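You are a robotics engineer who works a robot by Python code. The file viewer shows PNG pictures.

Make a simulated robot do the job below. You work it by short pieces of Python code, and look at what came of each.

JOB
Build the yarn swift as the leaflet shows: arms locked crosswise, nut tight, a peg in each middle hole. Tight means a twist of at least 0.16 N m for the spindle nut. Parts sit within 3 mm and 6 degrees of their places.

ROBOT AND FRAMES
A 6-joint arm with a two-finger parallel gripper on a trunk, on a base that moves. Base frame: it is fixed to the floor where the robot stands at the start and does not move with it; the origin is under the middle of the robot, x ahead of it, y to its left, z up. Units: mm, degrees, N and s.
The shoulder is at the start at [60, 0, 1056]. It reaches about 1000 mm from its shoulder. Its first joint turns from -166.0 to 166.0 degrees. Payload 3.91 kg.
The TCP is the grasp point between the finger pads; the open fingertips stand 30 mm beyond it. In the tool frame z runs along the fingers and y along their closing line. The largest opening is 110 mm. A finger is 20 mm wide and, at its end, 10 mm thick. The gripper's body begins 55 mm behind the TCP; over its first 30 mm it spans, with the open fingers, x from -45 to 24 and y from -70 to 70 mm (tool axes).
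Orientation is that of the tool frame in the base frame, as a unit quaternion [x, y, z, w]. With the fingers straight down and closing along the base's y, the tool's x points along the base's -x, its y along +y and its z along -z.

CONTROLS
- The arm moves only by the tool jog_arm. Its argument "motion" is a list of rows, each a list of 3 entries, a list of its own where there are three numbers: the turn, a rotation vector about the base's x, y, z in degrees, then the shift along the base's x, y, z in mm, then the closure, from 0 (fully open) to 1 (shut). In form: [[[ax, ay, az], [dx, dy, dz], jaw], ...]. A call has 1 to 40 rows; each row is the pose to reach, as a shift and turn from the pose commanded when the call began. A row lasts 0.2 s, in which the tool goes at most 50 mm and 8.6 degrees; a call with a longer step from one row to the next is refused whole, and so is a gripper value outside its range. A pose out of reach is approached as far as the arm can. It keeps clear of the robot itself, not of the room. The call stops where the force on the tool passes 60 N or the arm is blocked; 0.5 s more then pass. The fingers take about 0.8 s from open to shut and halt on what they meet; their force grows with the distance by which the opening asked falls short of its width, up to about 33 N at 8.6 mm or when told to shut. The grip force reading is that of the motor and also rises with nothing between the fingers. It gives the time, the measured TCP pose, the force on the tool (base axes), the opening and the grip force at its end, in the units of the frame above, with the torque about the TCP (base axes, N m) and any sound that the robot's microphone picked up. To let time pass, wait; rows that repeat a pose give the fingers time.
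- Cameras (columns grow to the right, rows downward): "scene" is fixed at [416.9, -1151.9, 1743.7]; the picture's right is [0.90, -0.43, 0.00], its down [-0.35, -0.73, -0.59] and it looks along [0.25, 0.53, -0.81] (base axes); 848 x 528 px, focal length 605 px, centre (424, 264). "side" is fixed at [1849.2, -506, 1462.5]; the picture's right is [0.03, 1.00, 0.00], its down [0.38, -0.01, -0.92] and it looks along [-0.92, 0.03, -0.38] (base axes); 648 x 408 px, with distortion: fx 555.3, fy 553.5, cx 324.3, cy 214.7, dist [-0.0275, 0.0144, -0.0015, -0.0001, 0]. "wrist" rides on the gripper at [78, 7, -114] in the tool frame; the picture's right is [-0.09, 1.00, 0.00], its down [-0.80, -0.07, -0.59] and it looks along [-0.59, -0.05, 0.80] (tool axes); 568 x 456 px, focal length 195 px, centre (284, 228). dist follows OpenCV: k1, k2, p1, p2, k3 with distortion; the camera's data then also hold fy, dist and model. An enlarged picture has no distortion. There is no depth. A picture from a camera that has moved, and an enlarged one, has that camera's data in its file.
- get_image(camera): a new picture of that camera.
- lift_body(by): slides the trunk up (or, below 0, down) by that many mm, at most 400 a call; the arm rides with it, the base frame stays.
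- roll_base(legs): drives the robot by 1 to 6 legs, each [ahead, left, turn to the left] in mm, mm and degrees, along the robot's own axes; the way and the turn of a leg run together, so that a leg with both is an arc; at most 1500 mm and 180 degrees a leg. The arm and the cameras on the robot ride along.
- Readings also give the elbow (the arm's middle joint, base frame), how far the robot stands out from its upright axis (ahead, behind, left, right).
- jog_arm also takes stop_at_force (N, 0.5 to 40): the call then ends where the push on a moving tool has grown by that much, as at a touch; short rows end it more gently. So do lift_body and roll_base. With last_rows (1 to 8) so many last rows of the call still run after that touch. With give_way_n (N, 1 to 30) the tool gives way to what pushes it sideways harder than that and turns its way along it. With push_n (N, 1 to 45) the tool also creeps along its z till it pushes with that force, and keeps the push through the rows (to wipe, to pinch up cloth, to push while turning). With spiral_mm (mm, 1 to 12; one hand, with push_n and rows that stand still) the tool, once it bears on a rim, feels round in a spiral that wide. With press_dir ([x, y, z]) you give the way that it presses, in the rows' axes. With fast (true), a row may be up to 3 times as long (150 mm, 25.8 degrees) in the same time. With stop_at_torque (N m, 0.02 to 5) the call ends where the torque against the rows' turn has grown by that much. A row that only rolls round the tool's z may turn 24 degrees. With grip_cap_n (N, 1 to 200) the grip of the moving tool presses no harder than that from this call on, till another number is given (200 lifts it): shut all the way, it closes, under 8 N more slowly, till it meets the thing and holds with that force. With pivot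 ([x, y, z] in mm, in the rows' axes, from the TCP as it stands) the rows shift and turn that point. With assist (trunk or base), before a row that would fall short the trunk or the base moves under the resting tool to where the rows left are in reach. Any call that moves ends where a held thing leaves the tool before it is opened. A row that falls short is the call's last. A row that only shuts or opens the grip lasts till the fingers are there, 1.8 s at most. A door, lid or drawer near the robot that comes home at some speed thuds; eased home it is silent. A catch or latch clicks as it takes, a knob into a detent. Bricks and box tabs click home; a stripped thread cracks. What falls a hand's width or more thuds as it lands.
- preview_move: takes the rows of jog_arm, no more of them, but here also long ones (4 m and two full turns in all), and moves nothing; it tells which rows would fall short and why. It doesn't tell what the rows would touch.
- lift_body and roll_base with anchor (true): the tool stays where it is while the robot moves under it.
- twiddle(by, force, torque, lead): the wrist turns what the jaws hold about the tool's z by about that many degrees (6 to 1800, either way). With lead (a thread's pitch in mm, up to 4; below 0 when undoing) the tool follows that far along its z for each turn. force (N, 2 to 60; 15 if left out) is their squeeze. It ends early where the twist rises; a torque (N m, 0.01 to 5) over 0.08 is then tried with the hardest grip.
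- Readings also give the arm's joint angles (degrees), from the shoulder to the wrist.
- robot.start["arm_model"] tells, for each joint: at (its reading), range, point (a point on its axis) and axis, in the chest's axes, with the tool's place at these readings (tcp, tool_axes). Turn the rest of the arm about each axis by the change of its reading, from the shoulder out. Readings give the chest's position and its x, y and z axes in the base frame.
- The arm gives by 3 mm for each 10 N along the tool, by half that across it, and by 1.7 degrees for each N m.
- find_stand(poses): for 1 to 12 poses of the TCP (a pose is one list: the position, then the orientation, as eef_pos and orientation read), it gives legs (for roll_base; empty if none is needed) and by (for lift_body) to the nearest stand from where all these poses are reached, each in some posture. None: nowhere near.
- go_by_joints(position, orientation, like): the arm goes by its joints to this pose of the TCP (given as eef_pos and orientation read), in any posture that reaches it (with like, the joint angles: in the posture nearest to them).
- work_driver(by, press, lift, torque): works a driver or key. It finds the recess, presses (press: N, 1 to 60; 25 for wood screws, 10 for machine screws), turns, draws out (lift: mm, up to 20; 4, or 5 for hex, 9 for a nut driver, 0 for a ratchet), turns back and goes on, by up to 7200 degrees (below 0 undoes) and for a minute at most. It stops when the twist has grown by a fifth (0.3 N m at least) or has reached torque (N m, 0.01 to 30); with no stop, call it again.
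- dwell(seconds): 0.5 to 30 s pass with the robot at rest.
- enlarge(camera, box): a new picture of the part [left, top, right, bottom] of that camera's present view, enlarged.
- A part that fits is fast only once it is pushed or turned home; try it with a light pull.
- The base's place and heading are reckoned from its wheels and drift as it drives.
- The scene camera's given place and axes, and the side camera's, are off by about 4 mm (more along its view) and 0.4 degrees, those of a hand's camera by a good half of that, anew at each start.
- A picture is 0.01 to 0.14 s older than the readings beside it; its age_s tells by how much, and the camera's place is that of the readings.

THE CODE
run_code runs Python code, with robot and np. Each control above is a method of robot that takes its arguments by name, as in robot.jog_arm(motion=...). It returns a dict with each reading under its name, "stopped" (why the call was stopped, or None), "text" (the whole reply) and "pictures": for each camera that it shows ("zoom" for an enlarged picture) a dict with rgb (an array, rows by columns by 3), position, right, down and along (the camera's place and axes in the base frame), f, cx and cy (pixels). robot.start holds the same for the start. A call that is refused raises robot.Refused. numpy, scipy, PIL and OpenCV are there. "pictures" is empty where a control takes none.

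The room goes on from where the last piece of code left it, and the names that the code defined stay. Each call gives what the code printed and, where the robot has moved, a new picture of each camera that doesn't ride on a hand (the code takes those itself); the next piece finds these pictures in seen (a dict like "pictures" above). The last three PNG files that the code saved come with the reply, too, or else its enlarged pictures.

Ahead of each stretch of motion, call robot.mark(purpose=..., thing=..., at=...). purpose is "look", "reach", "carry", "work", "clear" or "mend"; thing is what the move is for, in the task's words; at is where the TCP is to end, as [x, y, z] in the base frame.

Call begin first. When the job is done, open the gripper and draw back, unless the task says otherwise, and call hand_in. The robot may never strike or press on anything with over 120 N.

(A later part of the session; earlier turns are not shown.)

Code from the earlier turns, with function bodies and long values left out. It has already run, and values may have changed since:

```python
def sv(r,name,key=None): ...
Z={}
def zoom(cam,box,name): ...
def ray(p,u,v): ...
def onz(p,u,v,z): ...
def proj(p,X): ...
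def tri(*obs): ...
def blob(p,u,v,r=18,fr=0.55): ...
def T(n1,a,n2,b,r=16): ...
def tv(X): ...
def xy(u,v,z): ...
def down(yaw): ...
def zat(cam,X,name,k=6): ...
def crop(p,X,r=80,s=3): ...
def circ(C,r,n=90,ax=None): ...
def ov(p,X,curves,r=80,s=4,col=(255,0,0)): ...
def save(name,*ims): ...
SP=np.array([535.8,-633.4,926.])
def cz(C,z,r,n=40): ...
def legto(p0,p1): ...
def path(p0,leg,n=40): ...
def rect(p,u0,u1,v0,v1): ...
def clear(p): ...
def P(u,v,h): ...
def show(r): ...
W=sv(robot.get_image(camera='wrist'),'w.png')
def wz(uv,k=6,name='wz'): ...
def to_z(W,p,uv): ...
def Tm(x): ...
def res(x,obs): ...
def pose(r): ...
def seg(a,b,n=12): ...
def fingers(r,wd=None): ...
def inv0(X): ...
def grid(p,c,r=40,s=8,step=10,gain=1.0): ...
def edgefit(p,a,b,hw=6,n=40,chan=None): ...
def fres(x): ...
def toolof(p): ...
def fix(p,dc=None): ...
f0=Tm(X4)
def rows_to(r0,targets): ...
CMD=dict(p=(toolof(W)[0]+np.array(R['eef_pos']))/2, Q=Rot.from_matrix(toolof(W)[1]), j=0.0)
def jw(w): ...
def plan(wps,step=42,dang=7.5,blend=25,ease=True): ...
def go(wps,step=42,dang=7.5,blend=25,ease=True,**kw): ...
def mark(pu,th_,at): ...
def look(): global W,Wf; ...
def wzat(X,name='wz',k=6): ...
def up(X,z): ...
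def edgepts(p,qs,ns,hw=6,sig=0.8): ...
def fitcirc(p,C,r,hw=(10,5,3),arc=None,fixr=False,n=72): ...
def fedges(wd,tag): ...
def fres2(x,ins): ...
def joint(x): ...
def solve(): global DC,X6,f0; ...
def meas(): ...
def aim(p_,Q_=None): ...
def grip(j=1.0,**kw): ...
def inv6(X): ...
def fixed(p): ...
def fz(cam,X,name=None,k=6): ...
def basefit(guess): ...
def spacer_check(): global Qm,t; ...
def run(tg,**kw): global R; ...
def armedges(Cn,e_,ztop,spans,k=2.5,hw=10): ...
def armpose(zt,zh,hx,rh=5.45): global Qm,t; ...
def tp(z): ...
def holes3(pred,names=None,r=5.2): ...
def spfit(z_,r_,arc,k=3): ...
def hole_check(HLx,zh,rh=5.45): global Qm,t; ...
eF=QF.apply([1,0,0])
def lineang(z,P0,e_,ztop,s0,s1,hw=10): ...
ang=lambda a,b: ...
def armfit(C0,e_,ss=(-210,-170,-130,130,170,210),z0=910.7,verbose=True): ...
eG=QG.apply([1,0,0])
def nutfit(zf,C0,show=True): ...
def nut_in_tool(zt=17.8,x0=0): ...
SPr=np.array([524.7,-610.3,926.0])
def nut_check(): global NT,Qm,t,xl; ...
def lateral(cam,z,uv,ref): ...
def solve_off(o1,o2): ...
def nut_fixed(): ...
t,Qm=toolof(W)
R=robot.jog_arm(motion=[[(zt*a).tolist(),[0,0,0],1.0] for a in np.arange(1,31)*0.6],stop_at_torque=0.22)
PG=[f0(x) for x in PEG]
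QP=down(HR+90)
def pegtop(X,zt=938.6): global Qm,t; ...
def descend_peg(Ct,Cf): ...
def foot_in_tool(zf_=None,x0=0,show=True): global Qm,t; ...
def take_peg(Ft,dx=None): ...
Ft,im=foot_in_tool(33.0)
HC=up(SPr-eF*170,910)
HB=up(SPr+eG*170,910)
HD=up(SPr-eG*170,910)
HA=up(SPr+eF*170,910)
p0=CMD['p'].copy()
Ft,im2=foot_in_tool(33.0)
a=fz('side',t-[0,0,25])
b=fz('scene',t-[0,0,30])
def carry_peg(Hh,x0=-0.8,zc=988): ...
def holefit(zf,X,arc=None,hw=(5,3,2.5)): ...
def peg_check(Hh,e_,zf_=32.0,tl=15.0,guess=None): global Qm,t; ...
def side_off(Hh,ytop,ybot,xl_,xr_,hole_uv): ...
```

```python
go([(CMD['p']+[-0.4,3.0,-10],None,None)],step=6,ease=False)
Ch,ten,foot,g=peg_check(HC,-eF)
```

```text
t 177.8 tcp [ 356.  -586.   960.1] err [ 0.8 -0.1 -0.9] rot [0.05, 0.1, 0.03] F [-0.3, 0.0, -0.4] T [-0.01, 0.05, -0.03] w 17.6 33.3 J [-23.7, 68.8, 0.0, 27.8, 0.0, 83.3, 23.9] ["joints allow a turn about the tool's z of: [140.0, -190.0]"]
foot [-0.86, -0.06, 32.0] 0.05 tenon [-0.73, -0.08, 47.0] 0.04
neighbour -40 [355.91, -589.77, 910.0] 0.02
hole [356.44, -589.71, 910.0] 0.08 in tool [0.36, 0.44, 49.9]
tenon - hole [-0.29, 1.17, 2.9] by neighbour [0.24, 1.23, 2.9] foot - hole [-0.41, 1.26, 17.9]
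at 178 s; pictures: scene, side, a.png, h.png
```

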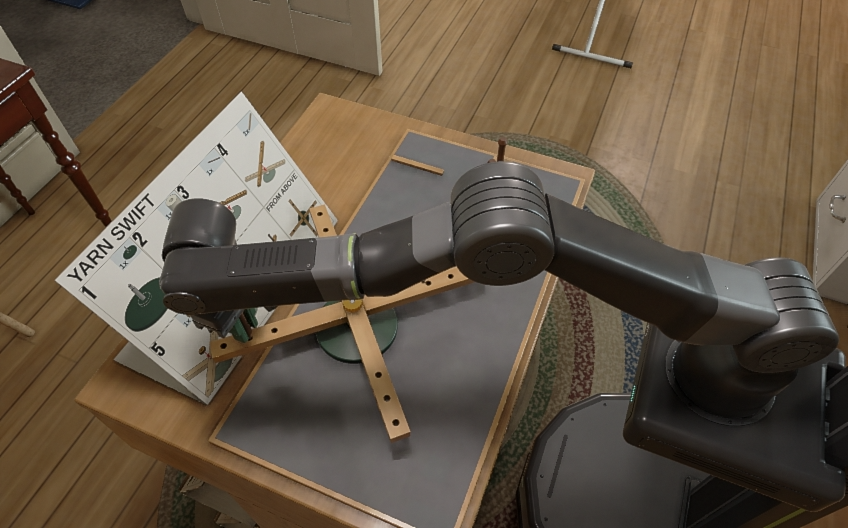

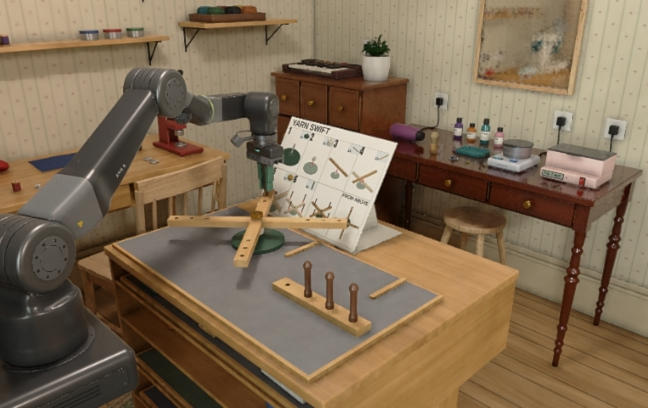

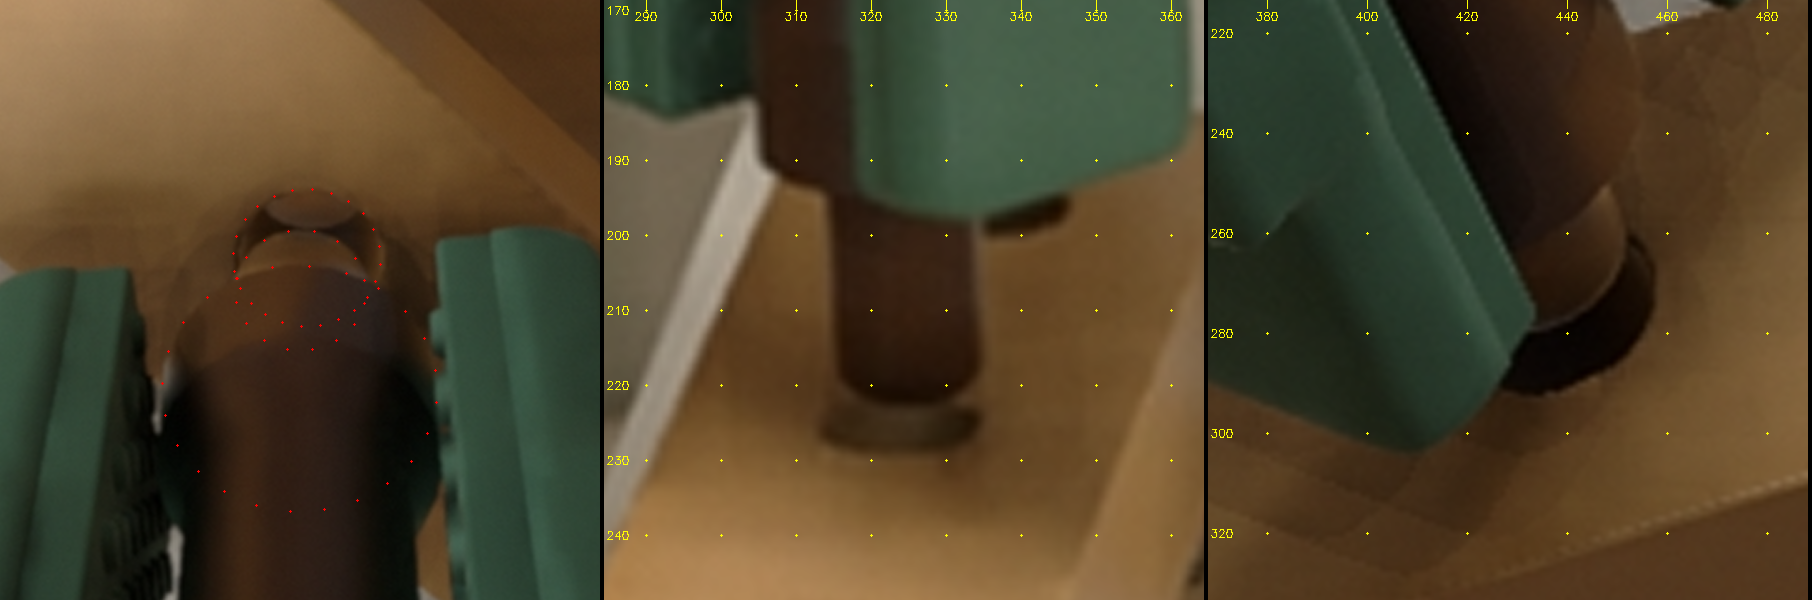

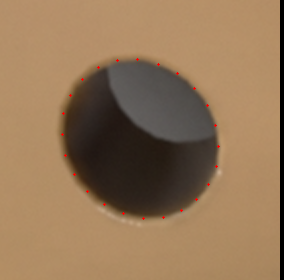

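```python
def insert(dx,dy,dz):
    p0=CMD['p'].copy()
    run([(p0+[dx,dy,-z_],CMD['Q'],1.0) for z_ in np.r_[1.2,np.linspace(4,dz,5)]],stop_at_force=3.5)
def seat_check(Hh,e_):
    global t,Qm
    look(); t,Qm=toolof(W); print('foot z',(t+Qm@np.array([0,0,32]))[2].round(1))
    z=wzat(t+Qm@np.array([0,0,32]),'w_foot',k=5); a=fz('side',up(Hh,920)); b=fz('scene',up(Hh,920))
    save('a.png',z['rgb'],grid(a,proj(a,up(Hh,915)),r=50,s=6,step=10),grid(b,proj(b,up(Hh,915)),r=75,s=4,step=20))
    X=up(SPr-e_*210,910.4); z=fz('side',X); bb=blob(z,*proj(z,X),r=30,fr=0.6); print('opposite end hole, px from level:',(np.array(bb[:2])-proj(z,X)).round(1))
insert(0.1,-0.8,18.2)
seat_check(HC,-eF)
```

```text
t 179.5 tcp [ 356.8 -586.6  941.7] err [ 1.5  0.1 -1.1] rot [0.05, 0.1, 0.03] F [0.9, 0.0, -0.1] T [-0.01, -0.02, -0.02] w 17.6 33.3 J [-23.6, 70.0, 0.0, 28.2, 0.0, 81.6, 23.8] ["joints allow a turn about the tool's z of: [140.0, -190.0]"]
foot z 909.8
opposite end hole, px from level: [-12.3   0.2]
at 180 s; pictures: scene, side, a.png
```

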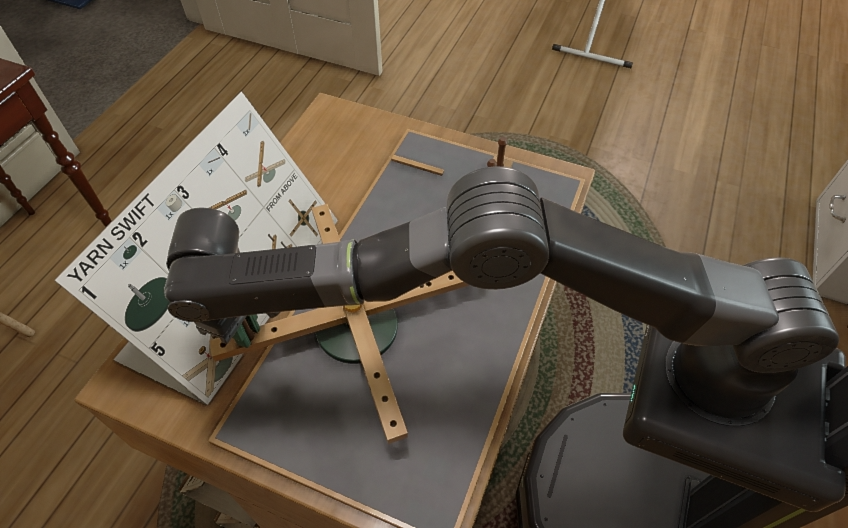

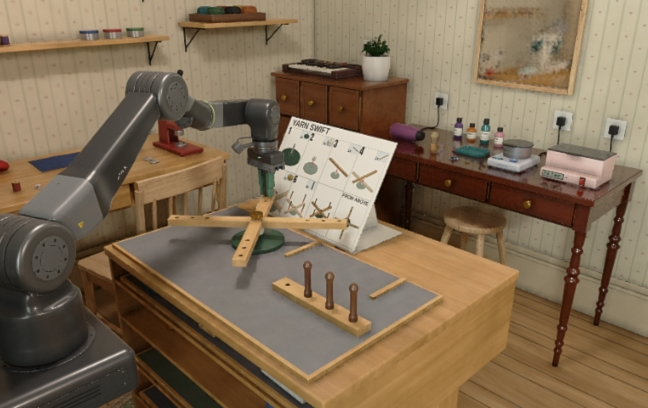

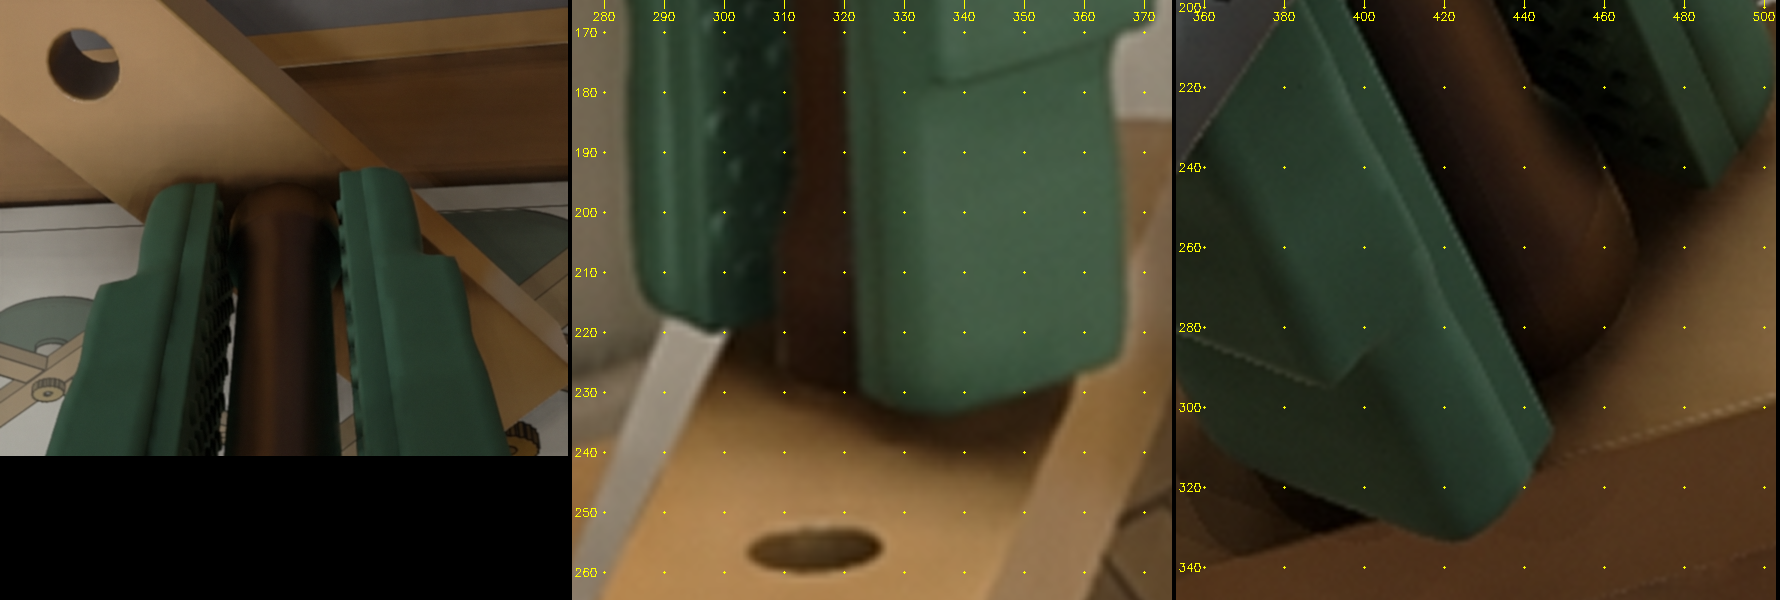

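```python
vR=QP.apply([1,0,0])   # toward the robot
def leave_to(nextpeg,name_done,name_next):
    mark('clear',name_done,CMD['p']+vR*45+[0,0,55])
    run([(CMD['p'],CMD['Q'],jw(38))])
    p0=CMD['p'].copy()
    mark('reach',name_next,up(nextpeg,893))
    go([(p0+vR*8+[0,0,28],None,None),(p0+vR*50+[0,0,58],None,None),(up(nextpeg,980)-[1.8,0.5,0],QP,jw(40))],blend=15)
leave_to(PG[1],'first peg','second peg')
Ct,Cf=pegtop(PG[1])
def cross_now():
    global eF,eG,HA,HB,HC,HD
    hh=holes3([up(SPr+eG*s_,910.4) for s_ in (-210,-130)]+[up(SPr-eF*s_,910.4) for s_ in (130,210)]); return hh
hh=cross_now(); c0=f0(SP)
print([round(float(ang(c0,h_)),2) for h_ in hh])
save('b.png',crop(fz('side',up(HC,945)),up(HC,945),130,2.5),crop(fz('scene',up(HC,945)),up(HC,945),200,1.6))
```

```text
t 180.6 tcp [ 356.8 -587.1  942.9] err [ 1.5 -0.4  0.1] rot [-0.05, -0.1, 0.03] F [0.6, -0.1, 0.2] T [-0.02, 0.03, 0.01] w 37.5 0.0 J [-23.6, 70.0, 0.0, 28.2, -0.1, 81.8, 23.8] ['mean force: [0.26, -0.06, -0.02]', "joints allow a turn about the tool's z of: [140.0, -190.0]"]
t 184.8 tcp [ 830.8 -498.9  979.2] err [ 1.4  0.1 -0.8] rot [0.21, -0.1, 0.13] F [-0.2, -0.3, 0.8] T [0.02, 0.01, 0.02] w 39.7 0.1 J [14.1, 37.8, 0.0, 86.0, 0.0, 56.0, -14.1] ["joints allow a turn about the tool's z of: [180.0, -150.0]"]
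head [ 830.2 -499.5  929.6] 0.1 top [ 830.4 -499.9  938.6] 5.91 0.03 in tool [-0.7  0.8 40.6]
foot [ 830.6 -500.3  860. ] 0.04 in tool [ -0.1   0.8 119.2]
[ 495.4 -817.9  910.3] d [-1.7  0.6 -0.1] 0.91
[ 507.  -738.9  910.5] d [-0.6  0.3  0.1] 0.83
[ 397.5 -593.   913.8] d [1.7 0.5 3.4] 0.3
[ 319.1 -584.5  922.5] d [ 2.6 -1.4 12.1] 1.72
[-98.23, -98.15, 171.99, 172.68]
at 185 s; pictures: scene, side, a.png, h.png, b.png
```

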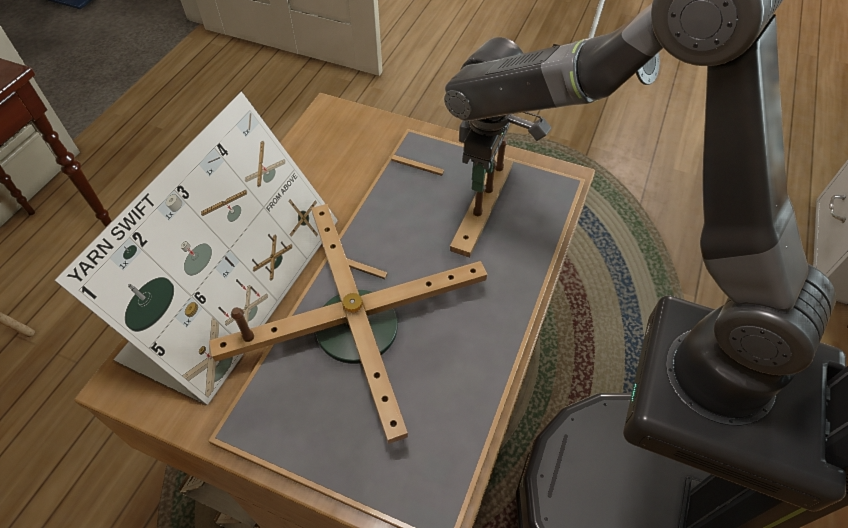

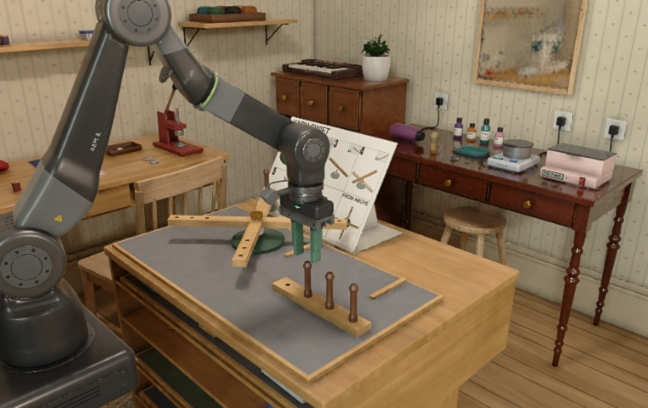

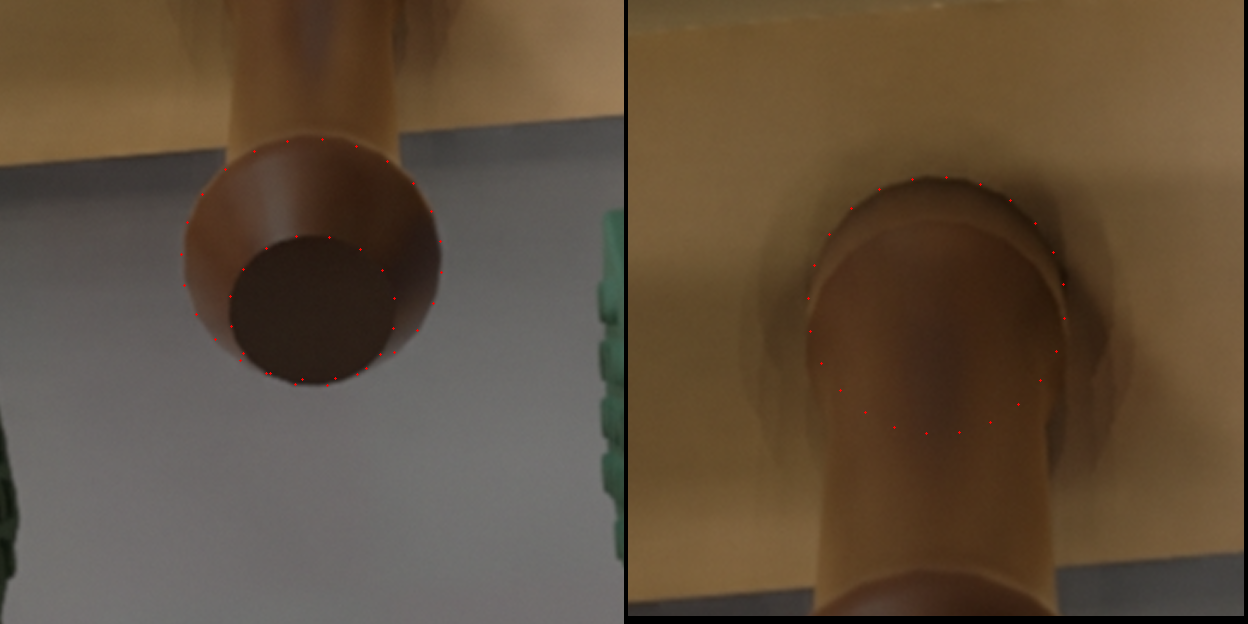

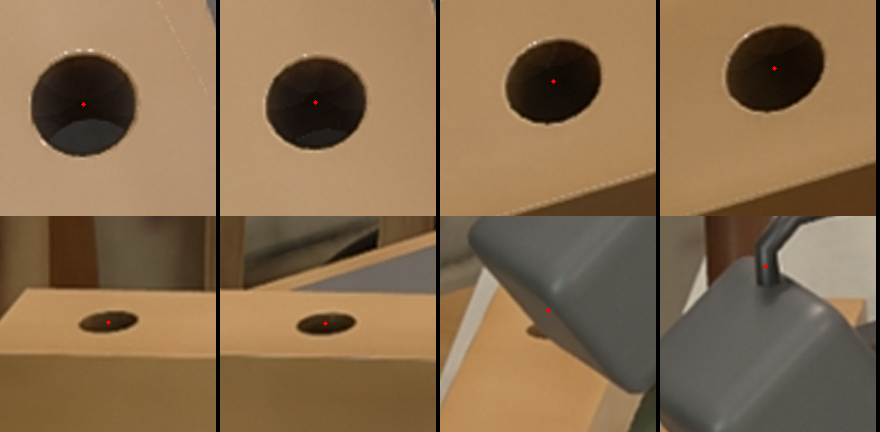

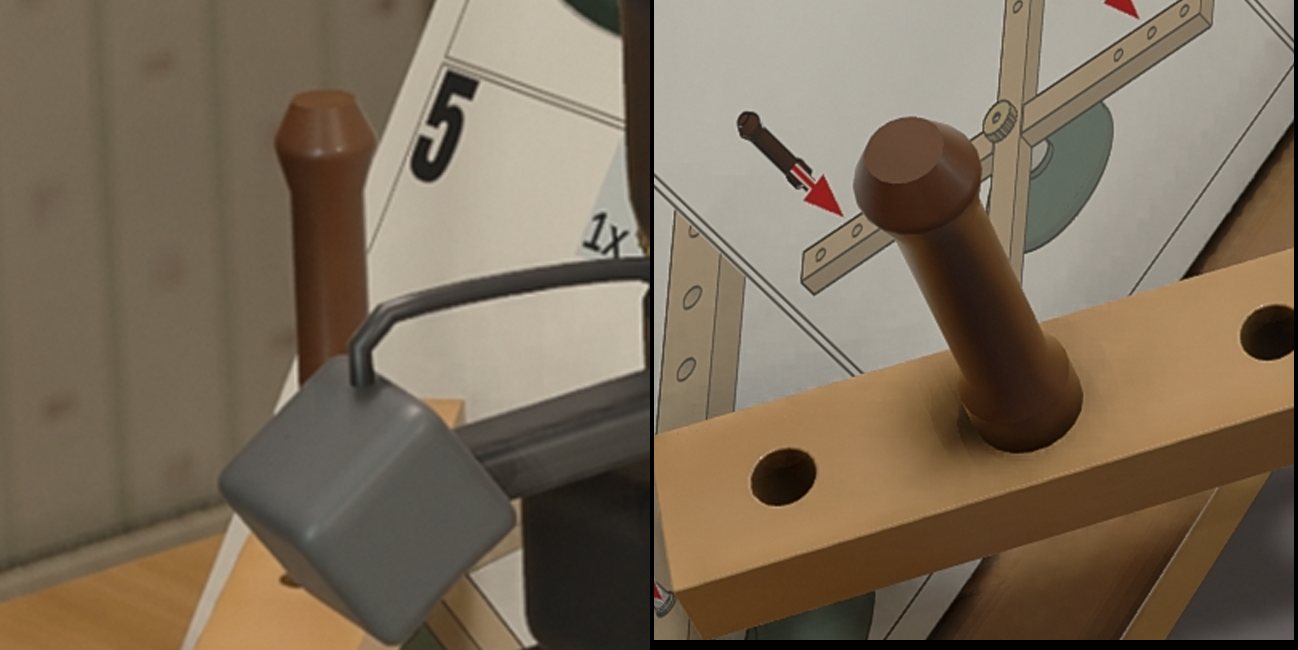

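```python
def setcross(a):
    global eF,eG,HA,HB,HC,HD
    eG=np.array([np.cos(np.radians(a)),np.sin(np.radians(a)),0]); eF=np.array([eG[1],-eG[0],0])
    HC=up(SPr-eF*170,910); HB=up(SPr+eG*170,910); HD=up(SPr-eG*170,910); HA=up(SPr+eF*170,910)
setcross(81.8)
descend_peg(Ct+vR*0.7,Cf+vR*0.7)
Ft,im=foot_in_tool()
save('a.png',im,crop(fz('side',t),t,150,2.2))
```

```text
t 186.5 tcp [ 828.9 -498.7  893.4] err [ 0.   0.9 -0.9] rot [-0.26, -0.01, 0.13] F [0.4, -0.4, 0.1] T [0.0, 0.02, -0.02] w 36.6 0.1 J [13.9, 46.3, 0.0, 88.6, 0.0, 45.2, -13.9] ["joints allow a turn about the tool's z of: [180.0, -150.0]"]
foot in tool [0.33, -1.91, 33.48] 0.03
at 187 s; pictures: scene, side, a.png
```

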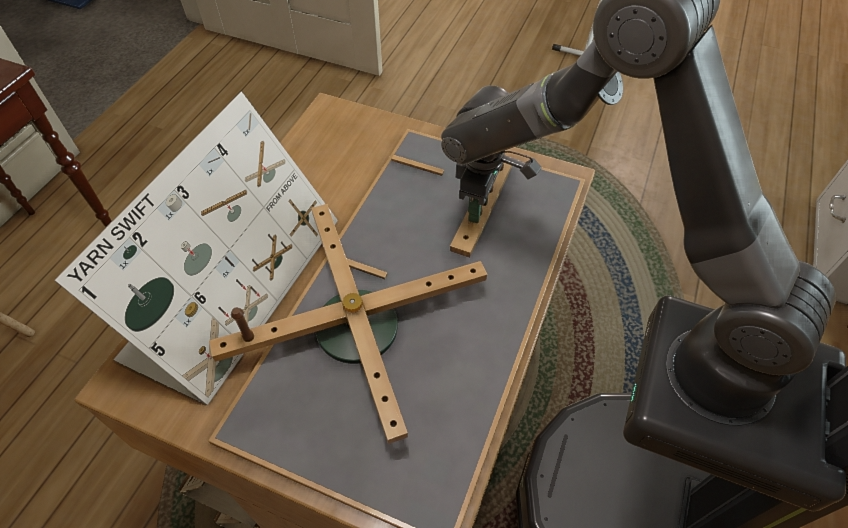

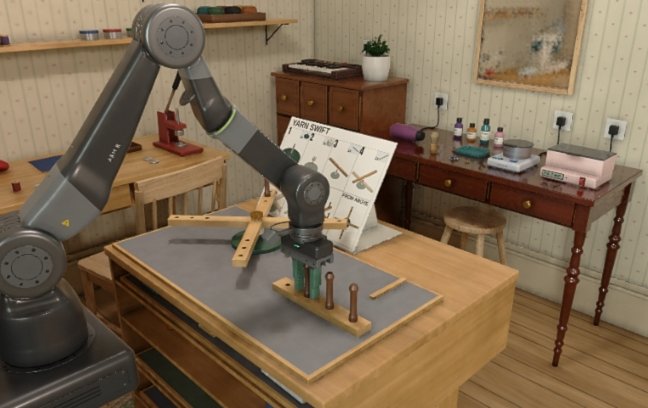

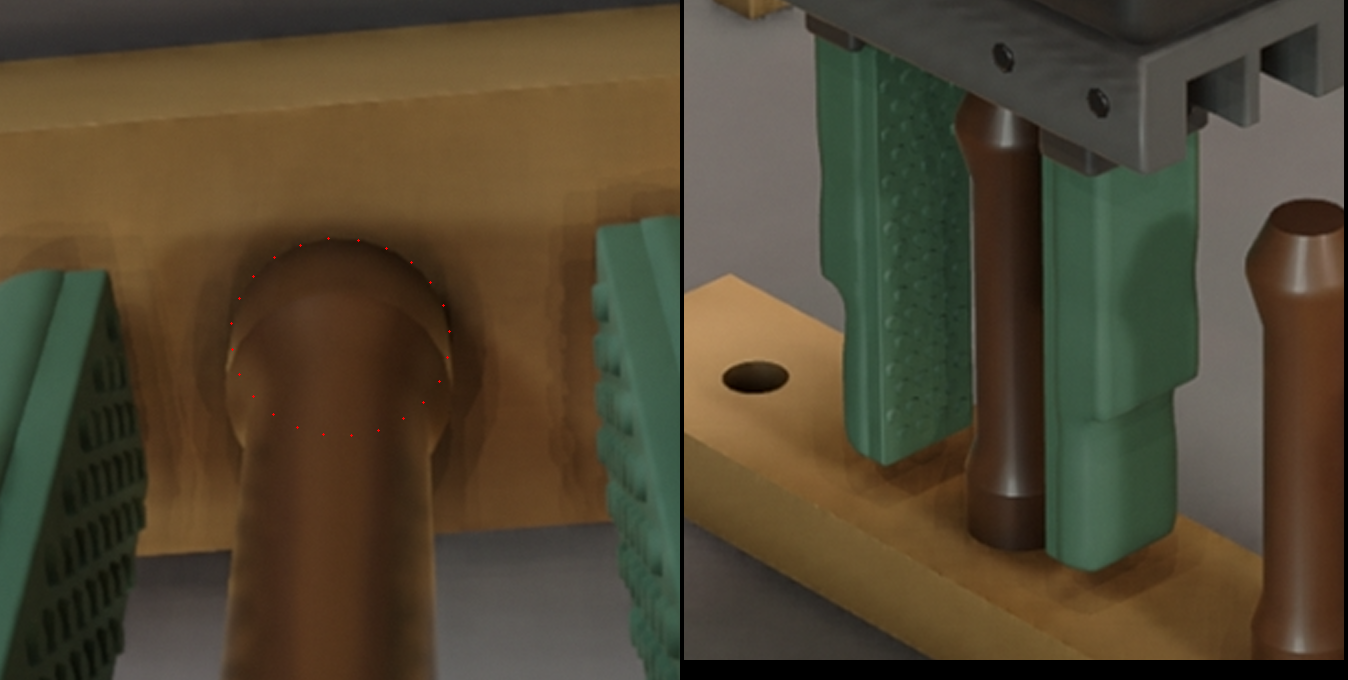

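```python
def take_peg(Ft,dz=0):
    pc=CMD['p']+Qm@np.array([Ft[0]*0.8,Ft[1]*0.9,dz])
    run([(pc,CMD['Q'],jw(29)),(pc,CMD['Q'],1.0),(pc,CMD['Q'],1.0),(pc,CMD['Q'],1.0)])
def lift_carry(Hh,name,zc=988):
    mark('carry',name,up(Hh,943))
    tgt=up(Hh,970); p0=CMD['p'].copy()
    first=[(p0+[0,0,z_],CMD['Q'],1.0) for z_ in (3,9,18,32)]
    CMD['p']=p0+[0,0,32]
    rest=plan([(up(p0+0.05*(tgt-p0),zc-6),None,None),(up(p0+0.8*(tgt-p0),zc),None,None),(tgt-[1.0,-0.5,0],None,None)],step=40)
    CMD['p']=p0; run(first+rest)
take_peg(Ft,1.0)
assert 16<R['gripper_width']<20 and np.linalg.norm(R['ft_force'])<6
lift_carry(HB,'second peg')
Ch,ten,foot,g=peg_check(HB,eG,zf_=32.7)
```

```text
t 187.6 tcp [ 831.  -499.   892.4] err [ 0.6 -0.3 -0.9] rot [-0.06, 0.41, 0.13] F [-0.6, -0.2, 1.1] T [0.0, 0.02, -0.01] w 17.7 32.8 J [14.3, 46.3, 0.0, 88.8, 0.4, 44.7, -14.6] ['mean force: [0.37, -0.03, 0.34]', "joints allow a turn about the tool's z of: [180.0, -150.0]"]
t 191.0 tcp [ 548.7 -442.5  968.3] err [ 0.8 -1.  -1.7] rot [0.05, 0.1, 0.13] F [-0.2, -0.2, -0.1] T [-0.04, -0.02, 0.02] w 17.7 33.0 J [-5.0, 60.3, 0.0, 44.1, 0.1, 75.4, 5.1] ["joints allow a turn about the tool's z of: [160.0, -170.0]"]
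foot [-1.04, 0.04, 32.7] 0.03 tenon [-0.81, 0.02, 47.7] 0.01
neighbour -40 [549.1, -442.67, 910.0] 0.07
hole [549.04, -442.82, 910.0] 0.06 in tool [0.62, -0.12, 57.48]
tenon - hole [-1.0, 1.01, 9.78] by neighbour [-1.06, 0.86, 9.78] foot - hole [-1.13, 1.2, 24.78]
at 191 s; pictures: scene, side, a.png, h.png
```

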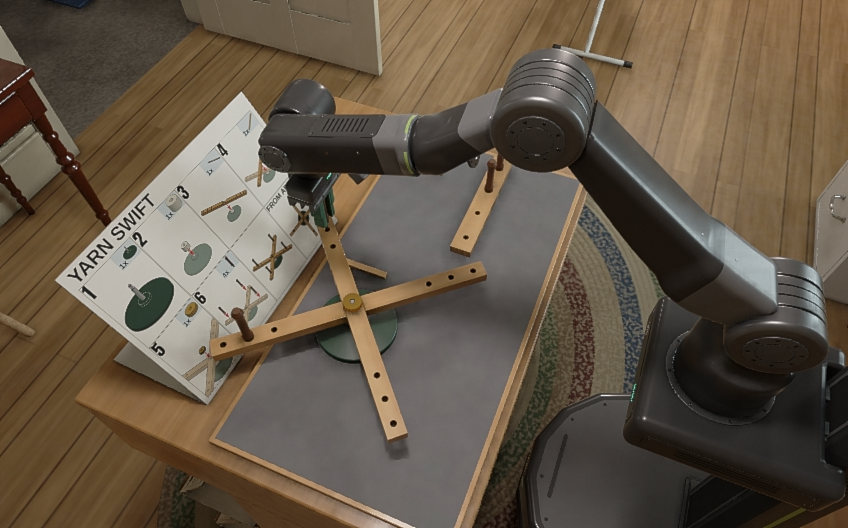

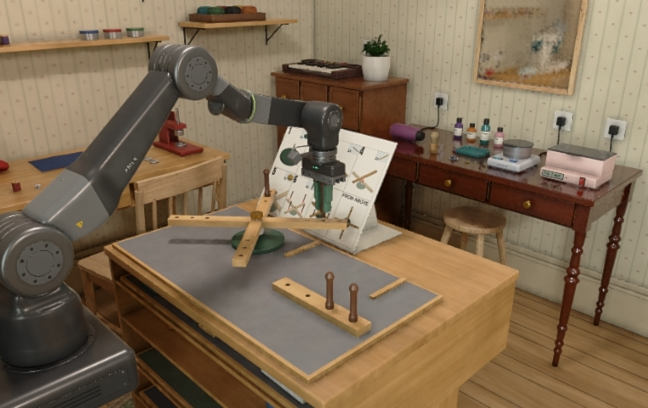

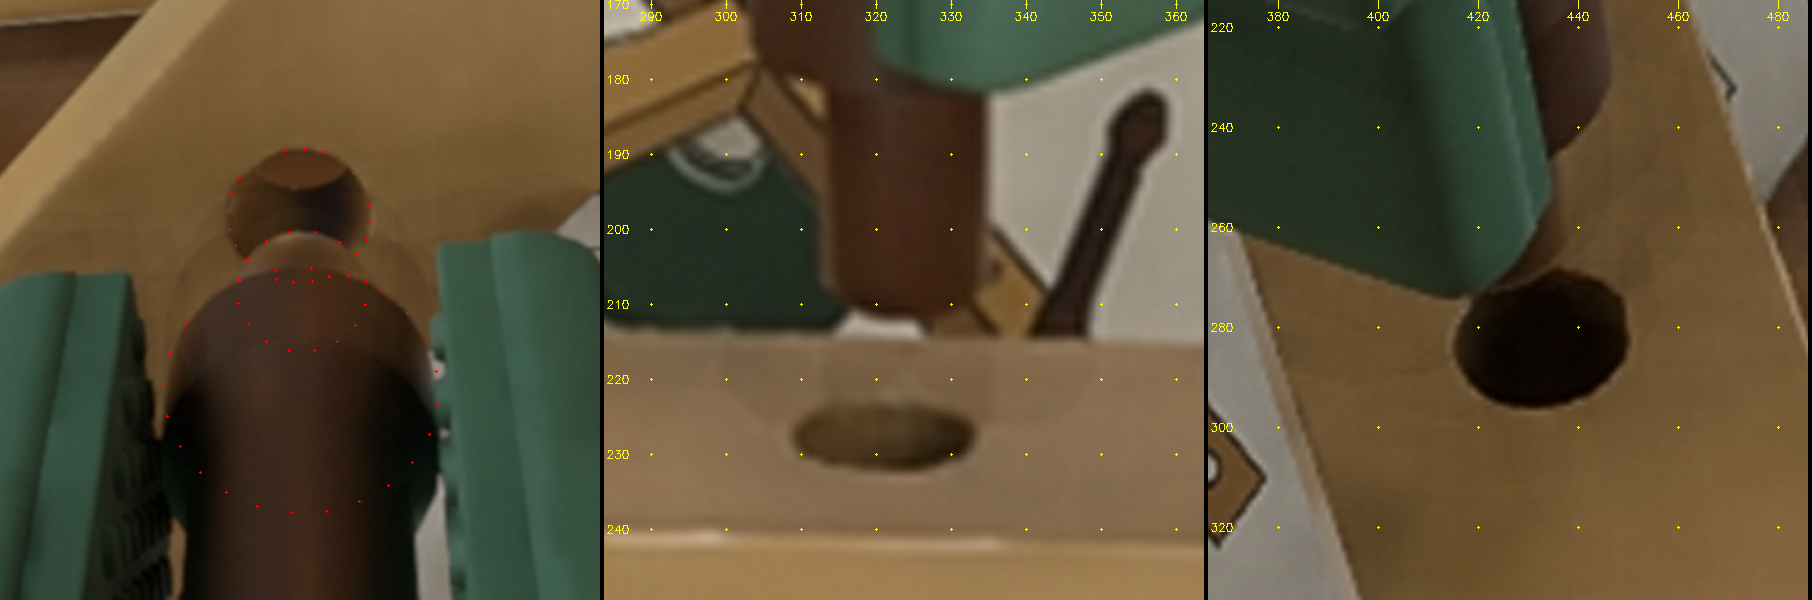

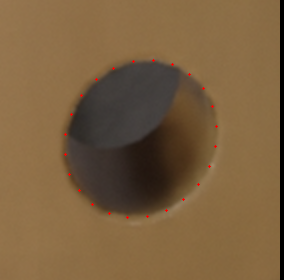

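```python
go([(CMD['p']+[1.0,-1.3,-6.5],None,None)],step=6,ease=False)
Ch,ten,foot,g=peg_check(HB,eG,zf_=32.7)
```

```text
t 192.1 tcp [ 549.6 -443.4  962.3] err [ 0.7 -0.6 -1.2] rot [0.05, 0.1, 0.13] F [0.0, -0.2, -0.5] T [-0.01, 0.01, 0.03] w 17.7 33.2 J [-5.1, 60.4, 0.0, 44.7, 0.1, 74.6, 5.1] ["joints allow a turn about the tool's z of: [160.0, -170.0]"]
foot [-1.05, -0.03, 32.7] 0.05 tenon [-0.87, 0.04, 47.7] 0.03
neighbour -40 [549.41, -442.49, 910.0] 0.07
hole [549.78, -442.64, 910.0] 0.18 in tool [-0.81, -1.02, 52.77]
tenon - hole [-0.85, -0.62, 5.08] by neighbour [-0.48, -0.76, 5.08] foot - hole [-0.89, -0.4, 20.08]
at 192 s; pictures: scene, side, a.png, h.png
```

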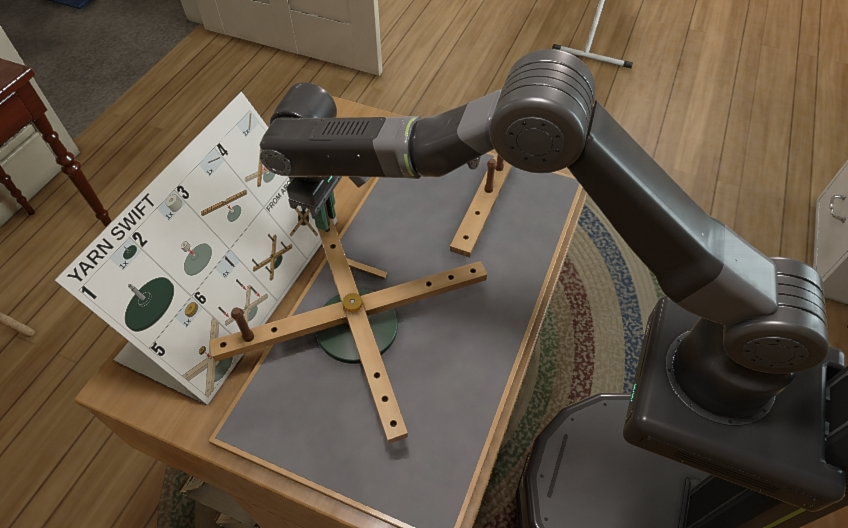

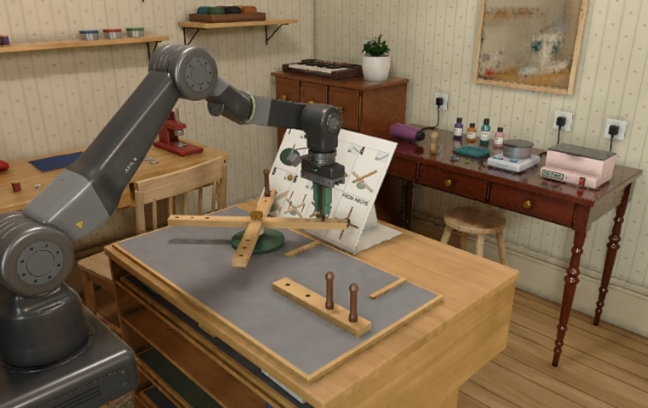

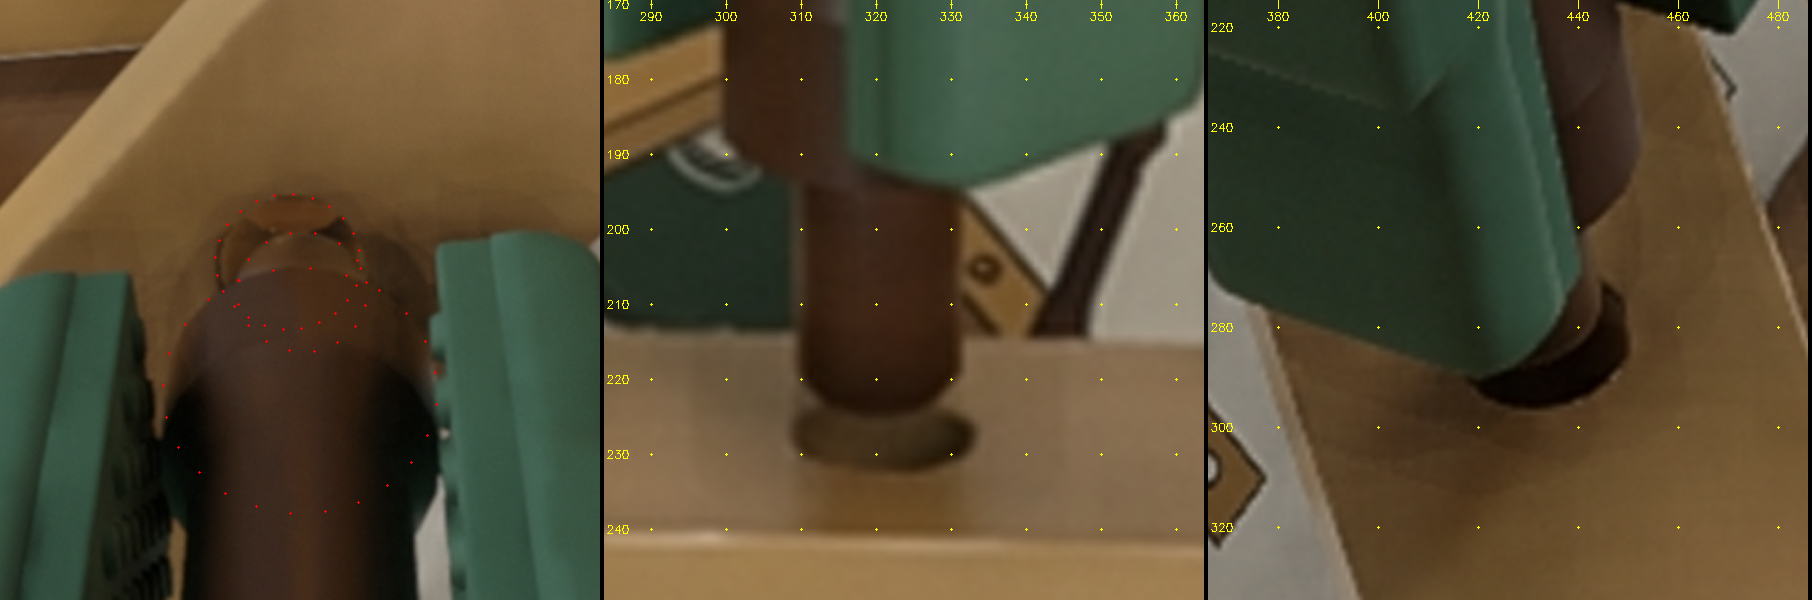

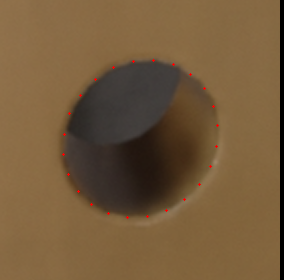

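```python
insert(0.9,0.15,18.0)
seat_check(HB,eG)
```

```text
t 193.6 tcp [ 551.9 -444.3  945.9] err [ 2.1 -1.6  0.4] rot [0.05, 0.1, 0.13] F [-1.0, 1.1, -0.3] T [0.01, 0.04, 0.02] w 17.7 32.9 J [-5.0, 61.2, 0.0, 46.3, 0.1, 72.3, 5.1] ["joints allow a turn about the tool's z of: [160.0, -170.0]"]
foot z 912.5
opposite end hole, px from level: [-0.4 -7.9]
at 194 s; pictures: scene, side, a.png
```

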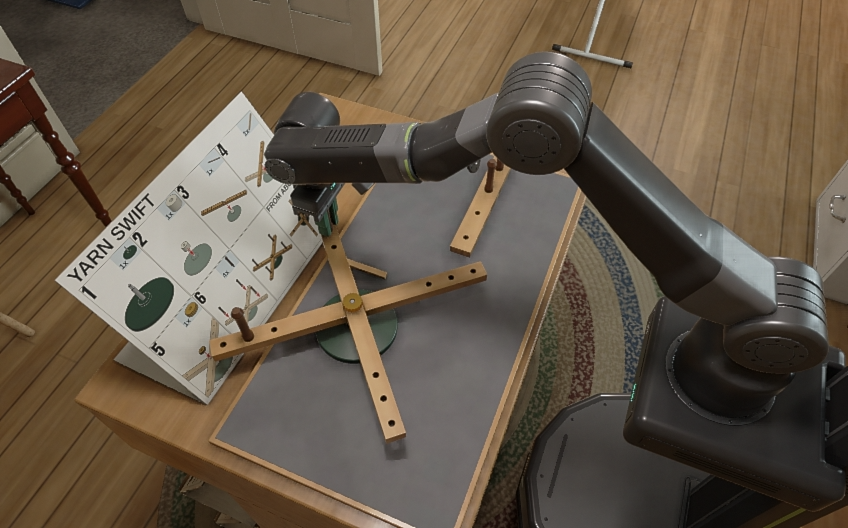

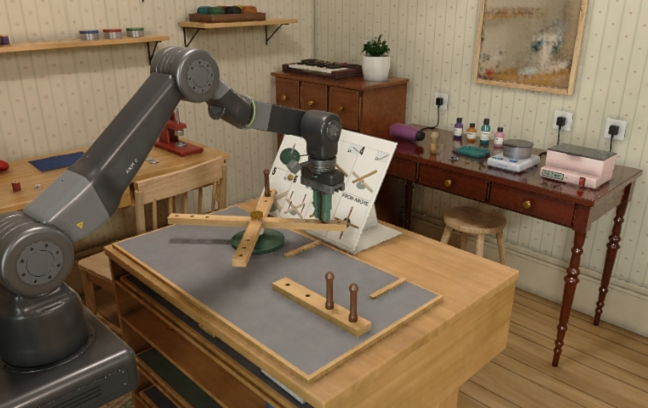

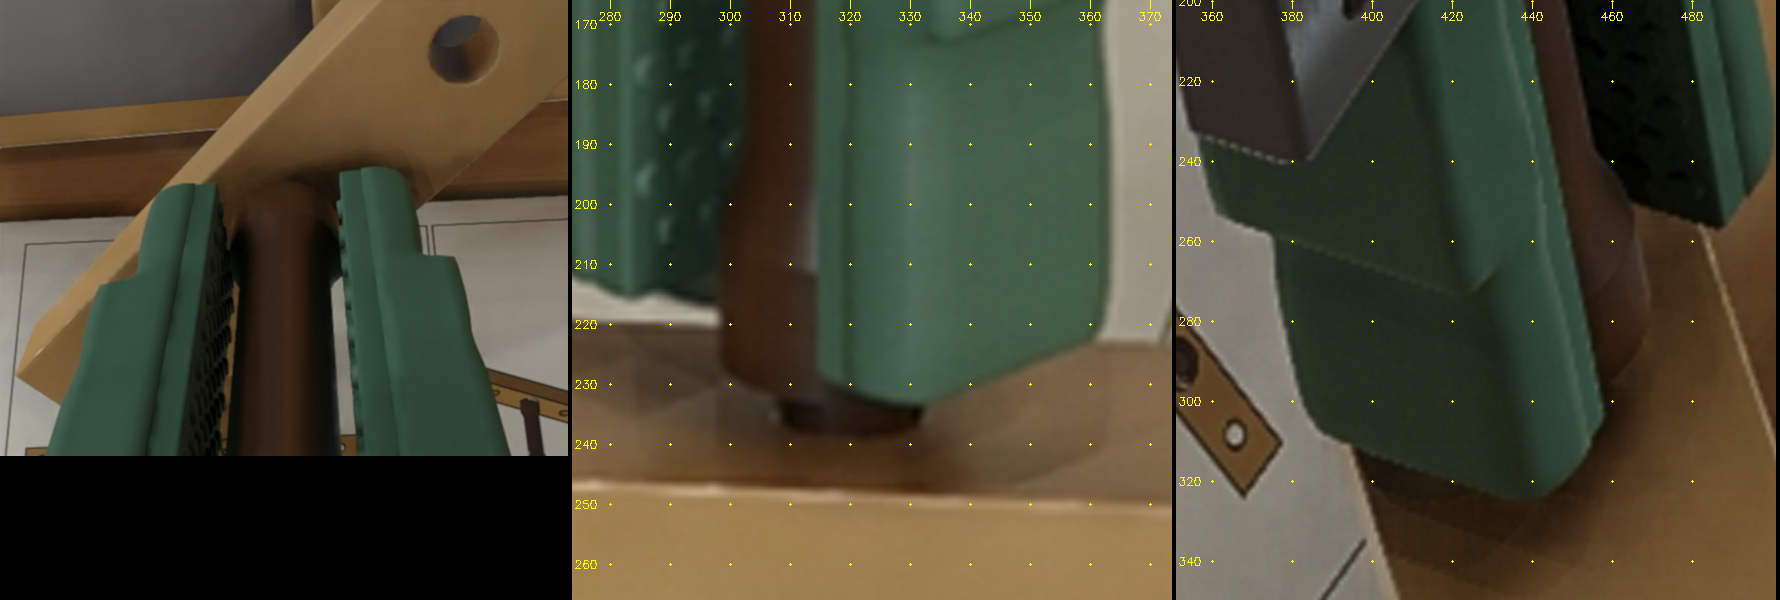

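```python
pc=CMD['p']+[-0.3,0.7,-0.3]
run([(pc,CMD['Q'],1.0),(pc,CMD['Q'],1.0),(pc,CMD['Q'],jw(38))])
seat_check(HB,eG)
```

```text
t 194.7 tcp [ 550.1 -443.   945.1] err [ 0.6 -1.  -0.1] rot [0.0, 0.0, 0.13] F [0.2, -0.2, 0.7] T [-0.02, -0.01, -0.03] w 37.5 0.0 J [-5.0, 61.4, 0.0, 45.8, 0.1, 72.7, 5.0] ['mean force: [0.22, -0.03, -0.19]', "joints allow a turn about the tool's z of: [160.0, -170.0]"]
foot z 912.3
opposite end hole, px from level: [-1.1 -0.9]
at 195 s; pictures: scene, side, a.png
```

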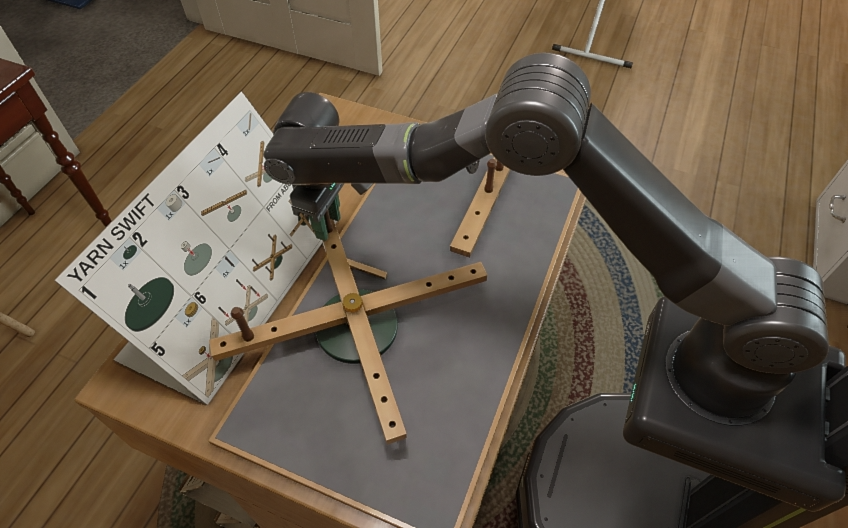

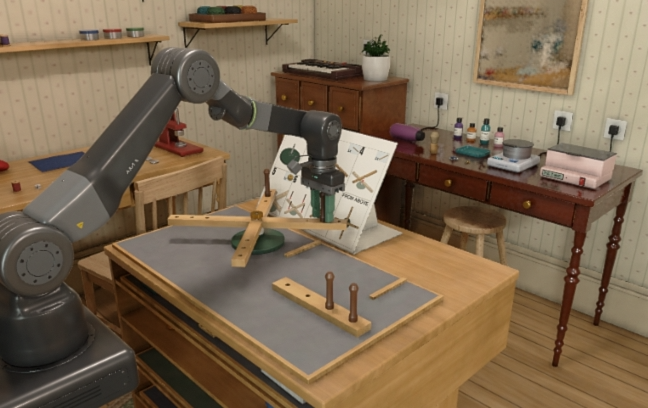

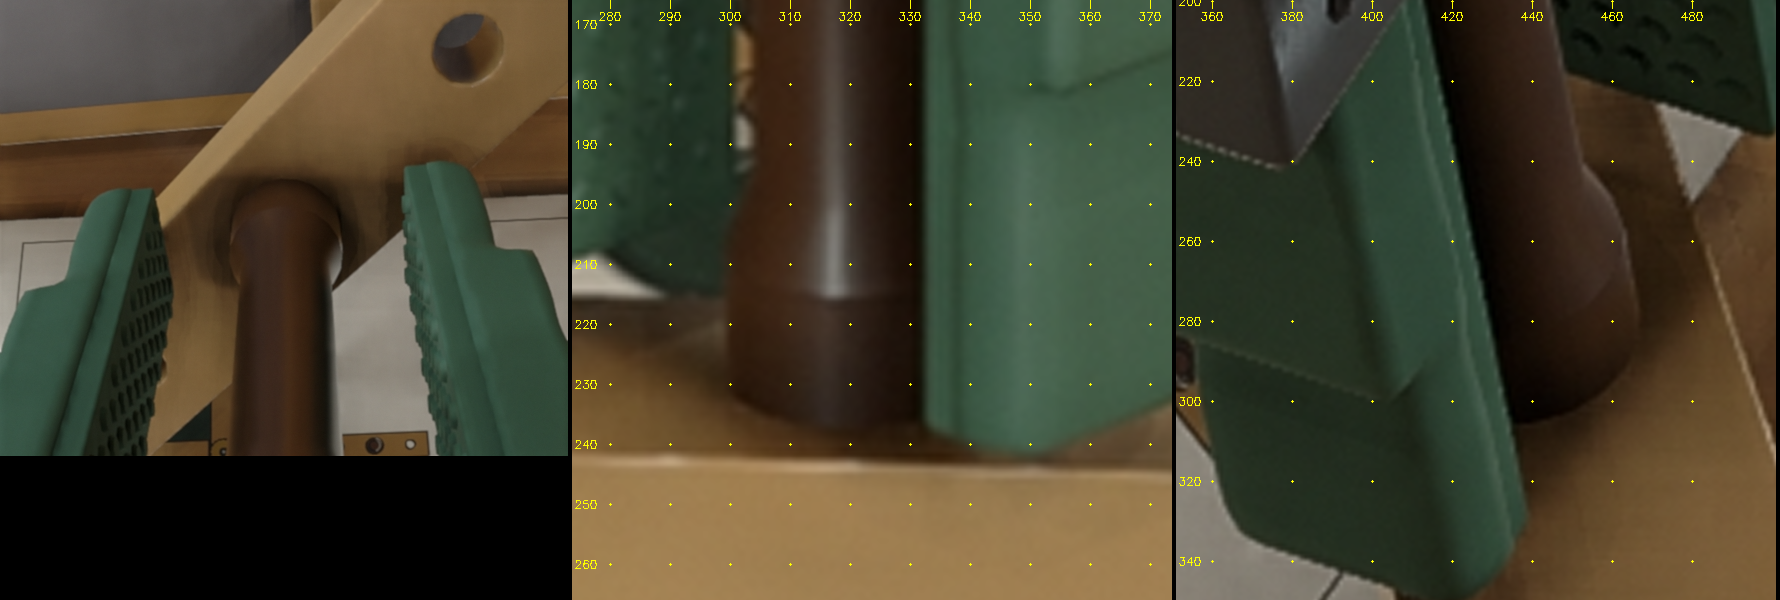

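```python
def leave_to(nextpeg,name_done,name_next,wps=None):
    p0=CMD['p'].copy()
    mark('reach',name_next,up(nextpeg,893))
    go((wps or [(p0+vR*8+[0,0,28],None,None),(p0+vR*50+[0,0,58],None,None)])+[(up(nextpeg,980)-[1.5,0.5,0],QP,jw(40))],blend=15)
leave_to(PG[2],'second peg','third peg')
Ct,Cf=pegtop(PG[2])
hh=holes3([up(SPr+eG*s_,910.4) for s_ in (-210,-170,-130)]+[up(SPr+eF*s_,910.4) for s_ in (130,210)])
print([round(float(ang(c0,h_)),2) for h_ in hh])
```

```text
t 197.6 tcp [ 883.  -459.2  979.6] err [ 3.1 -0.9 -0.4] rot [-0.05, 0.15, 0.13] F [-0.4, -0.4, -0.3] T [-0.04, 0.0, 0.05] w 39.5 0.1 J [21.1, 40.5, 0.0, 81.0, 0.0, 58.4, -21.1] ["joints allow a turn about the tool's z of: [190.0, -150.0]"]
head [ 881.3 -455.5  929.6] 0.11 top [ 881.4 -455.8  938.6] 5.93 0.04 in tool [-1.9 -0.7 40.7]
foot [ 881.8 -456.1  860. ] 0.03 in tool [ -1.5  -0.7 119.3]
[ 493.6 -818.   910.6] d [-1.2  0.2  0.2] 0.84
[ 499.7 -778.7  910.6] d [-0.8 -0.1  0.2] 0.87
[ 505.8 -739.2  910.7] d [-0.4 -0.3  0.3] 0.84
[ 653.8 -630.7  910.6] d [ 0.5 -1.9  0.2] 0.52
[ 732.7 -642.9  910.7] d [ 0.1 -2.6  0.3] 0.35
[-98.73, -98.7, -98.66, -8.72, -8.74]
at 198 s; pictures: scene, side, a.png, h.png
```

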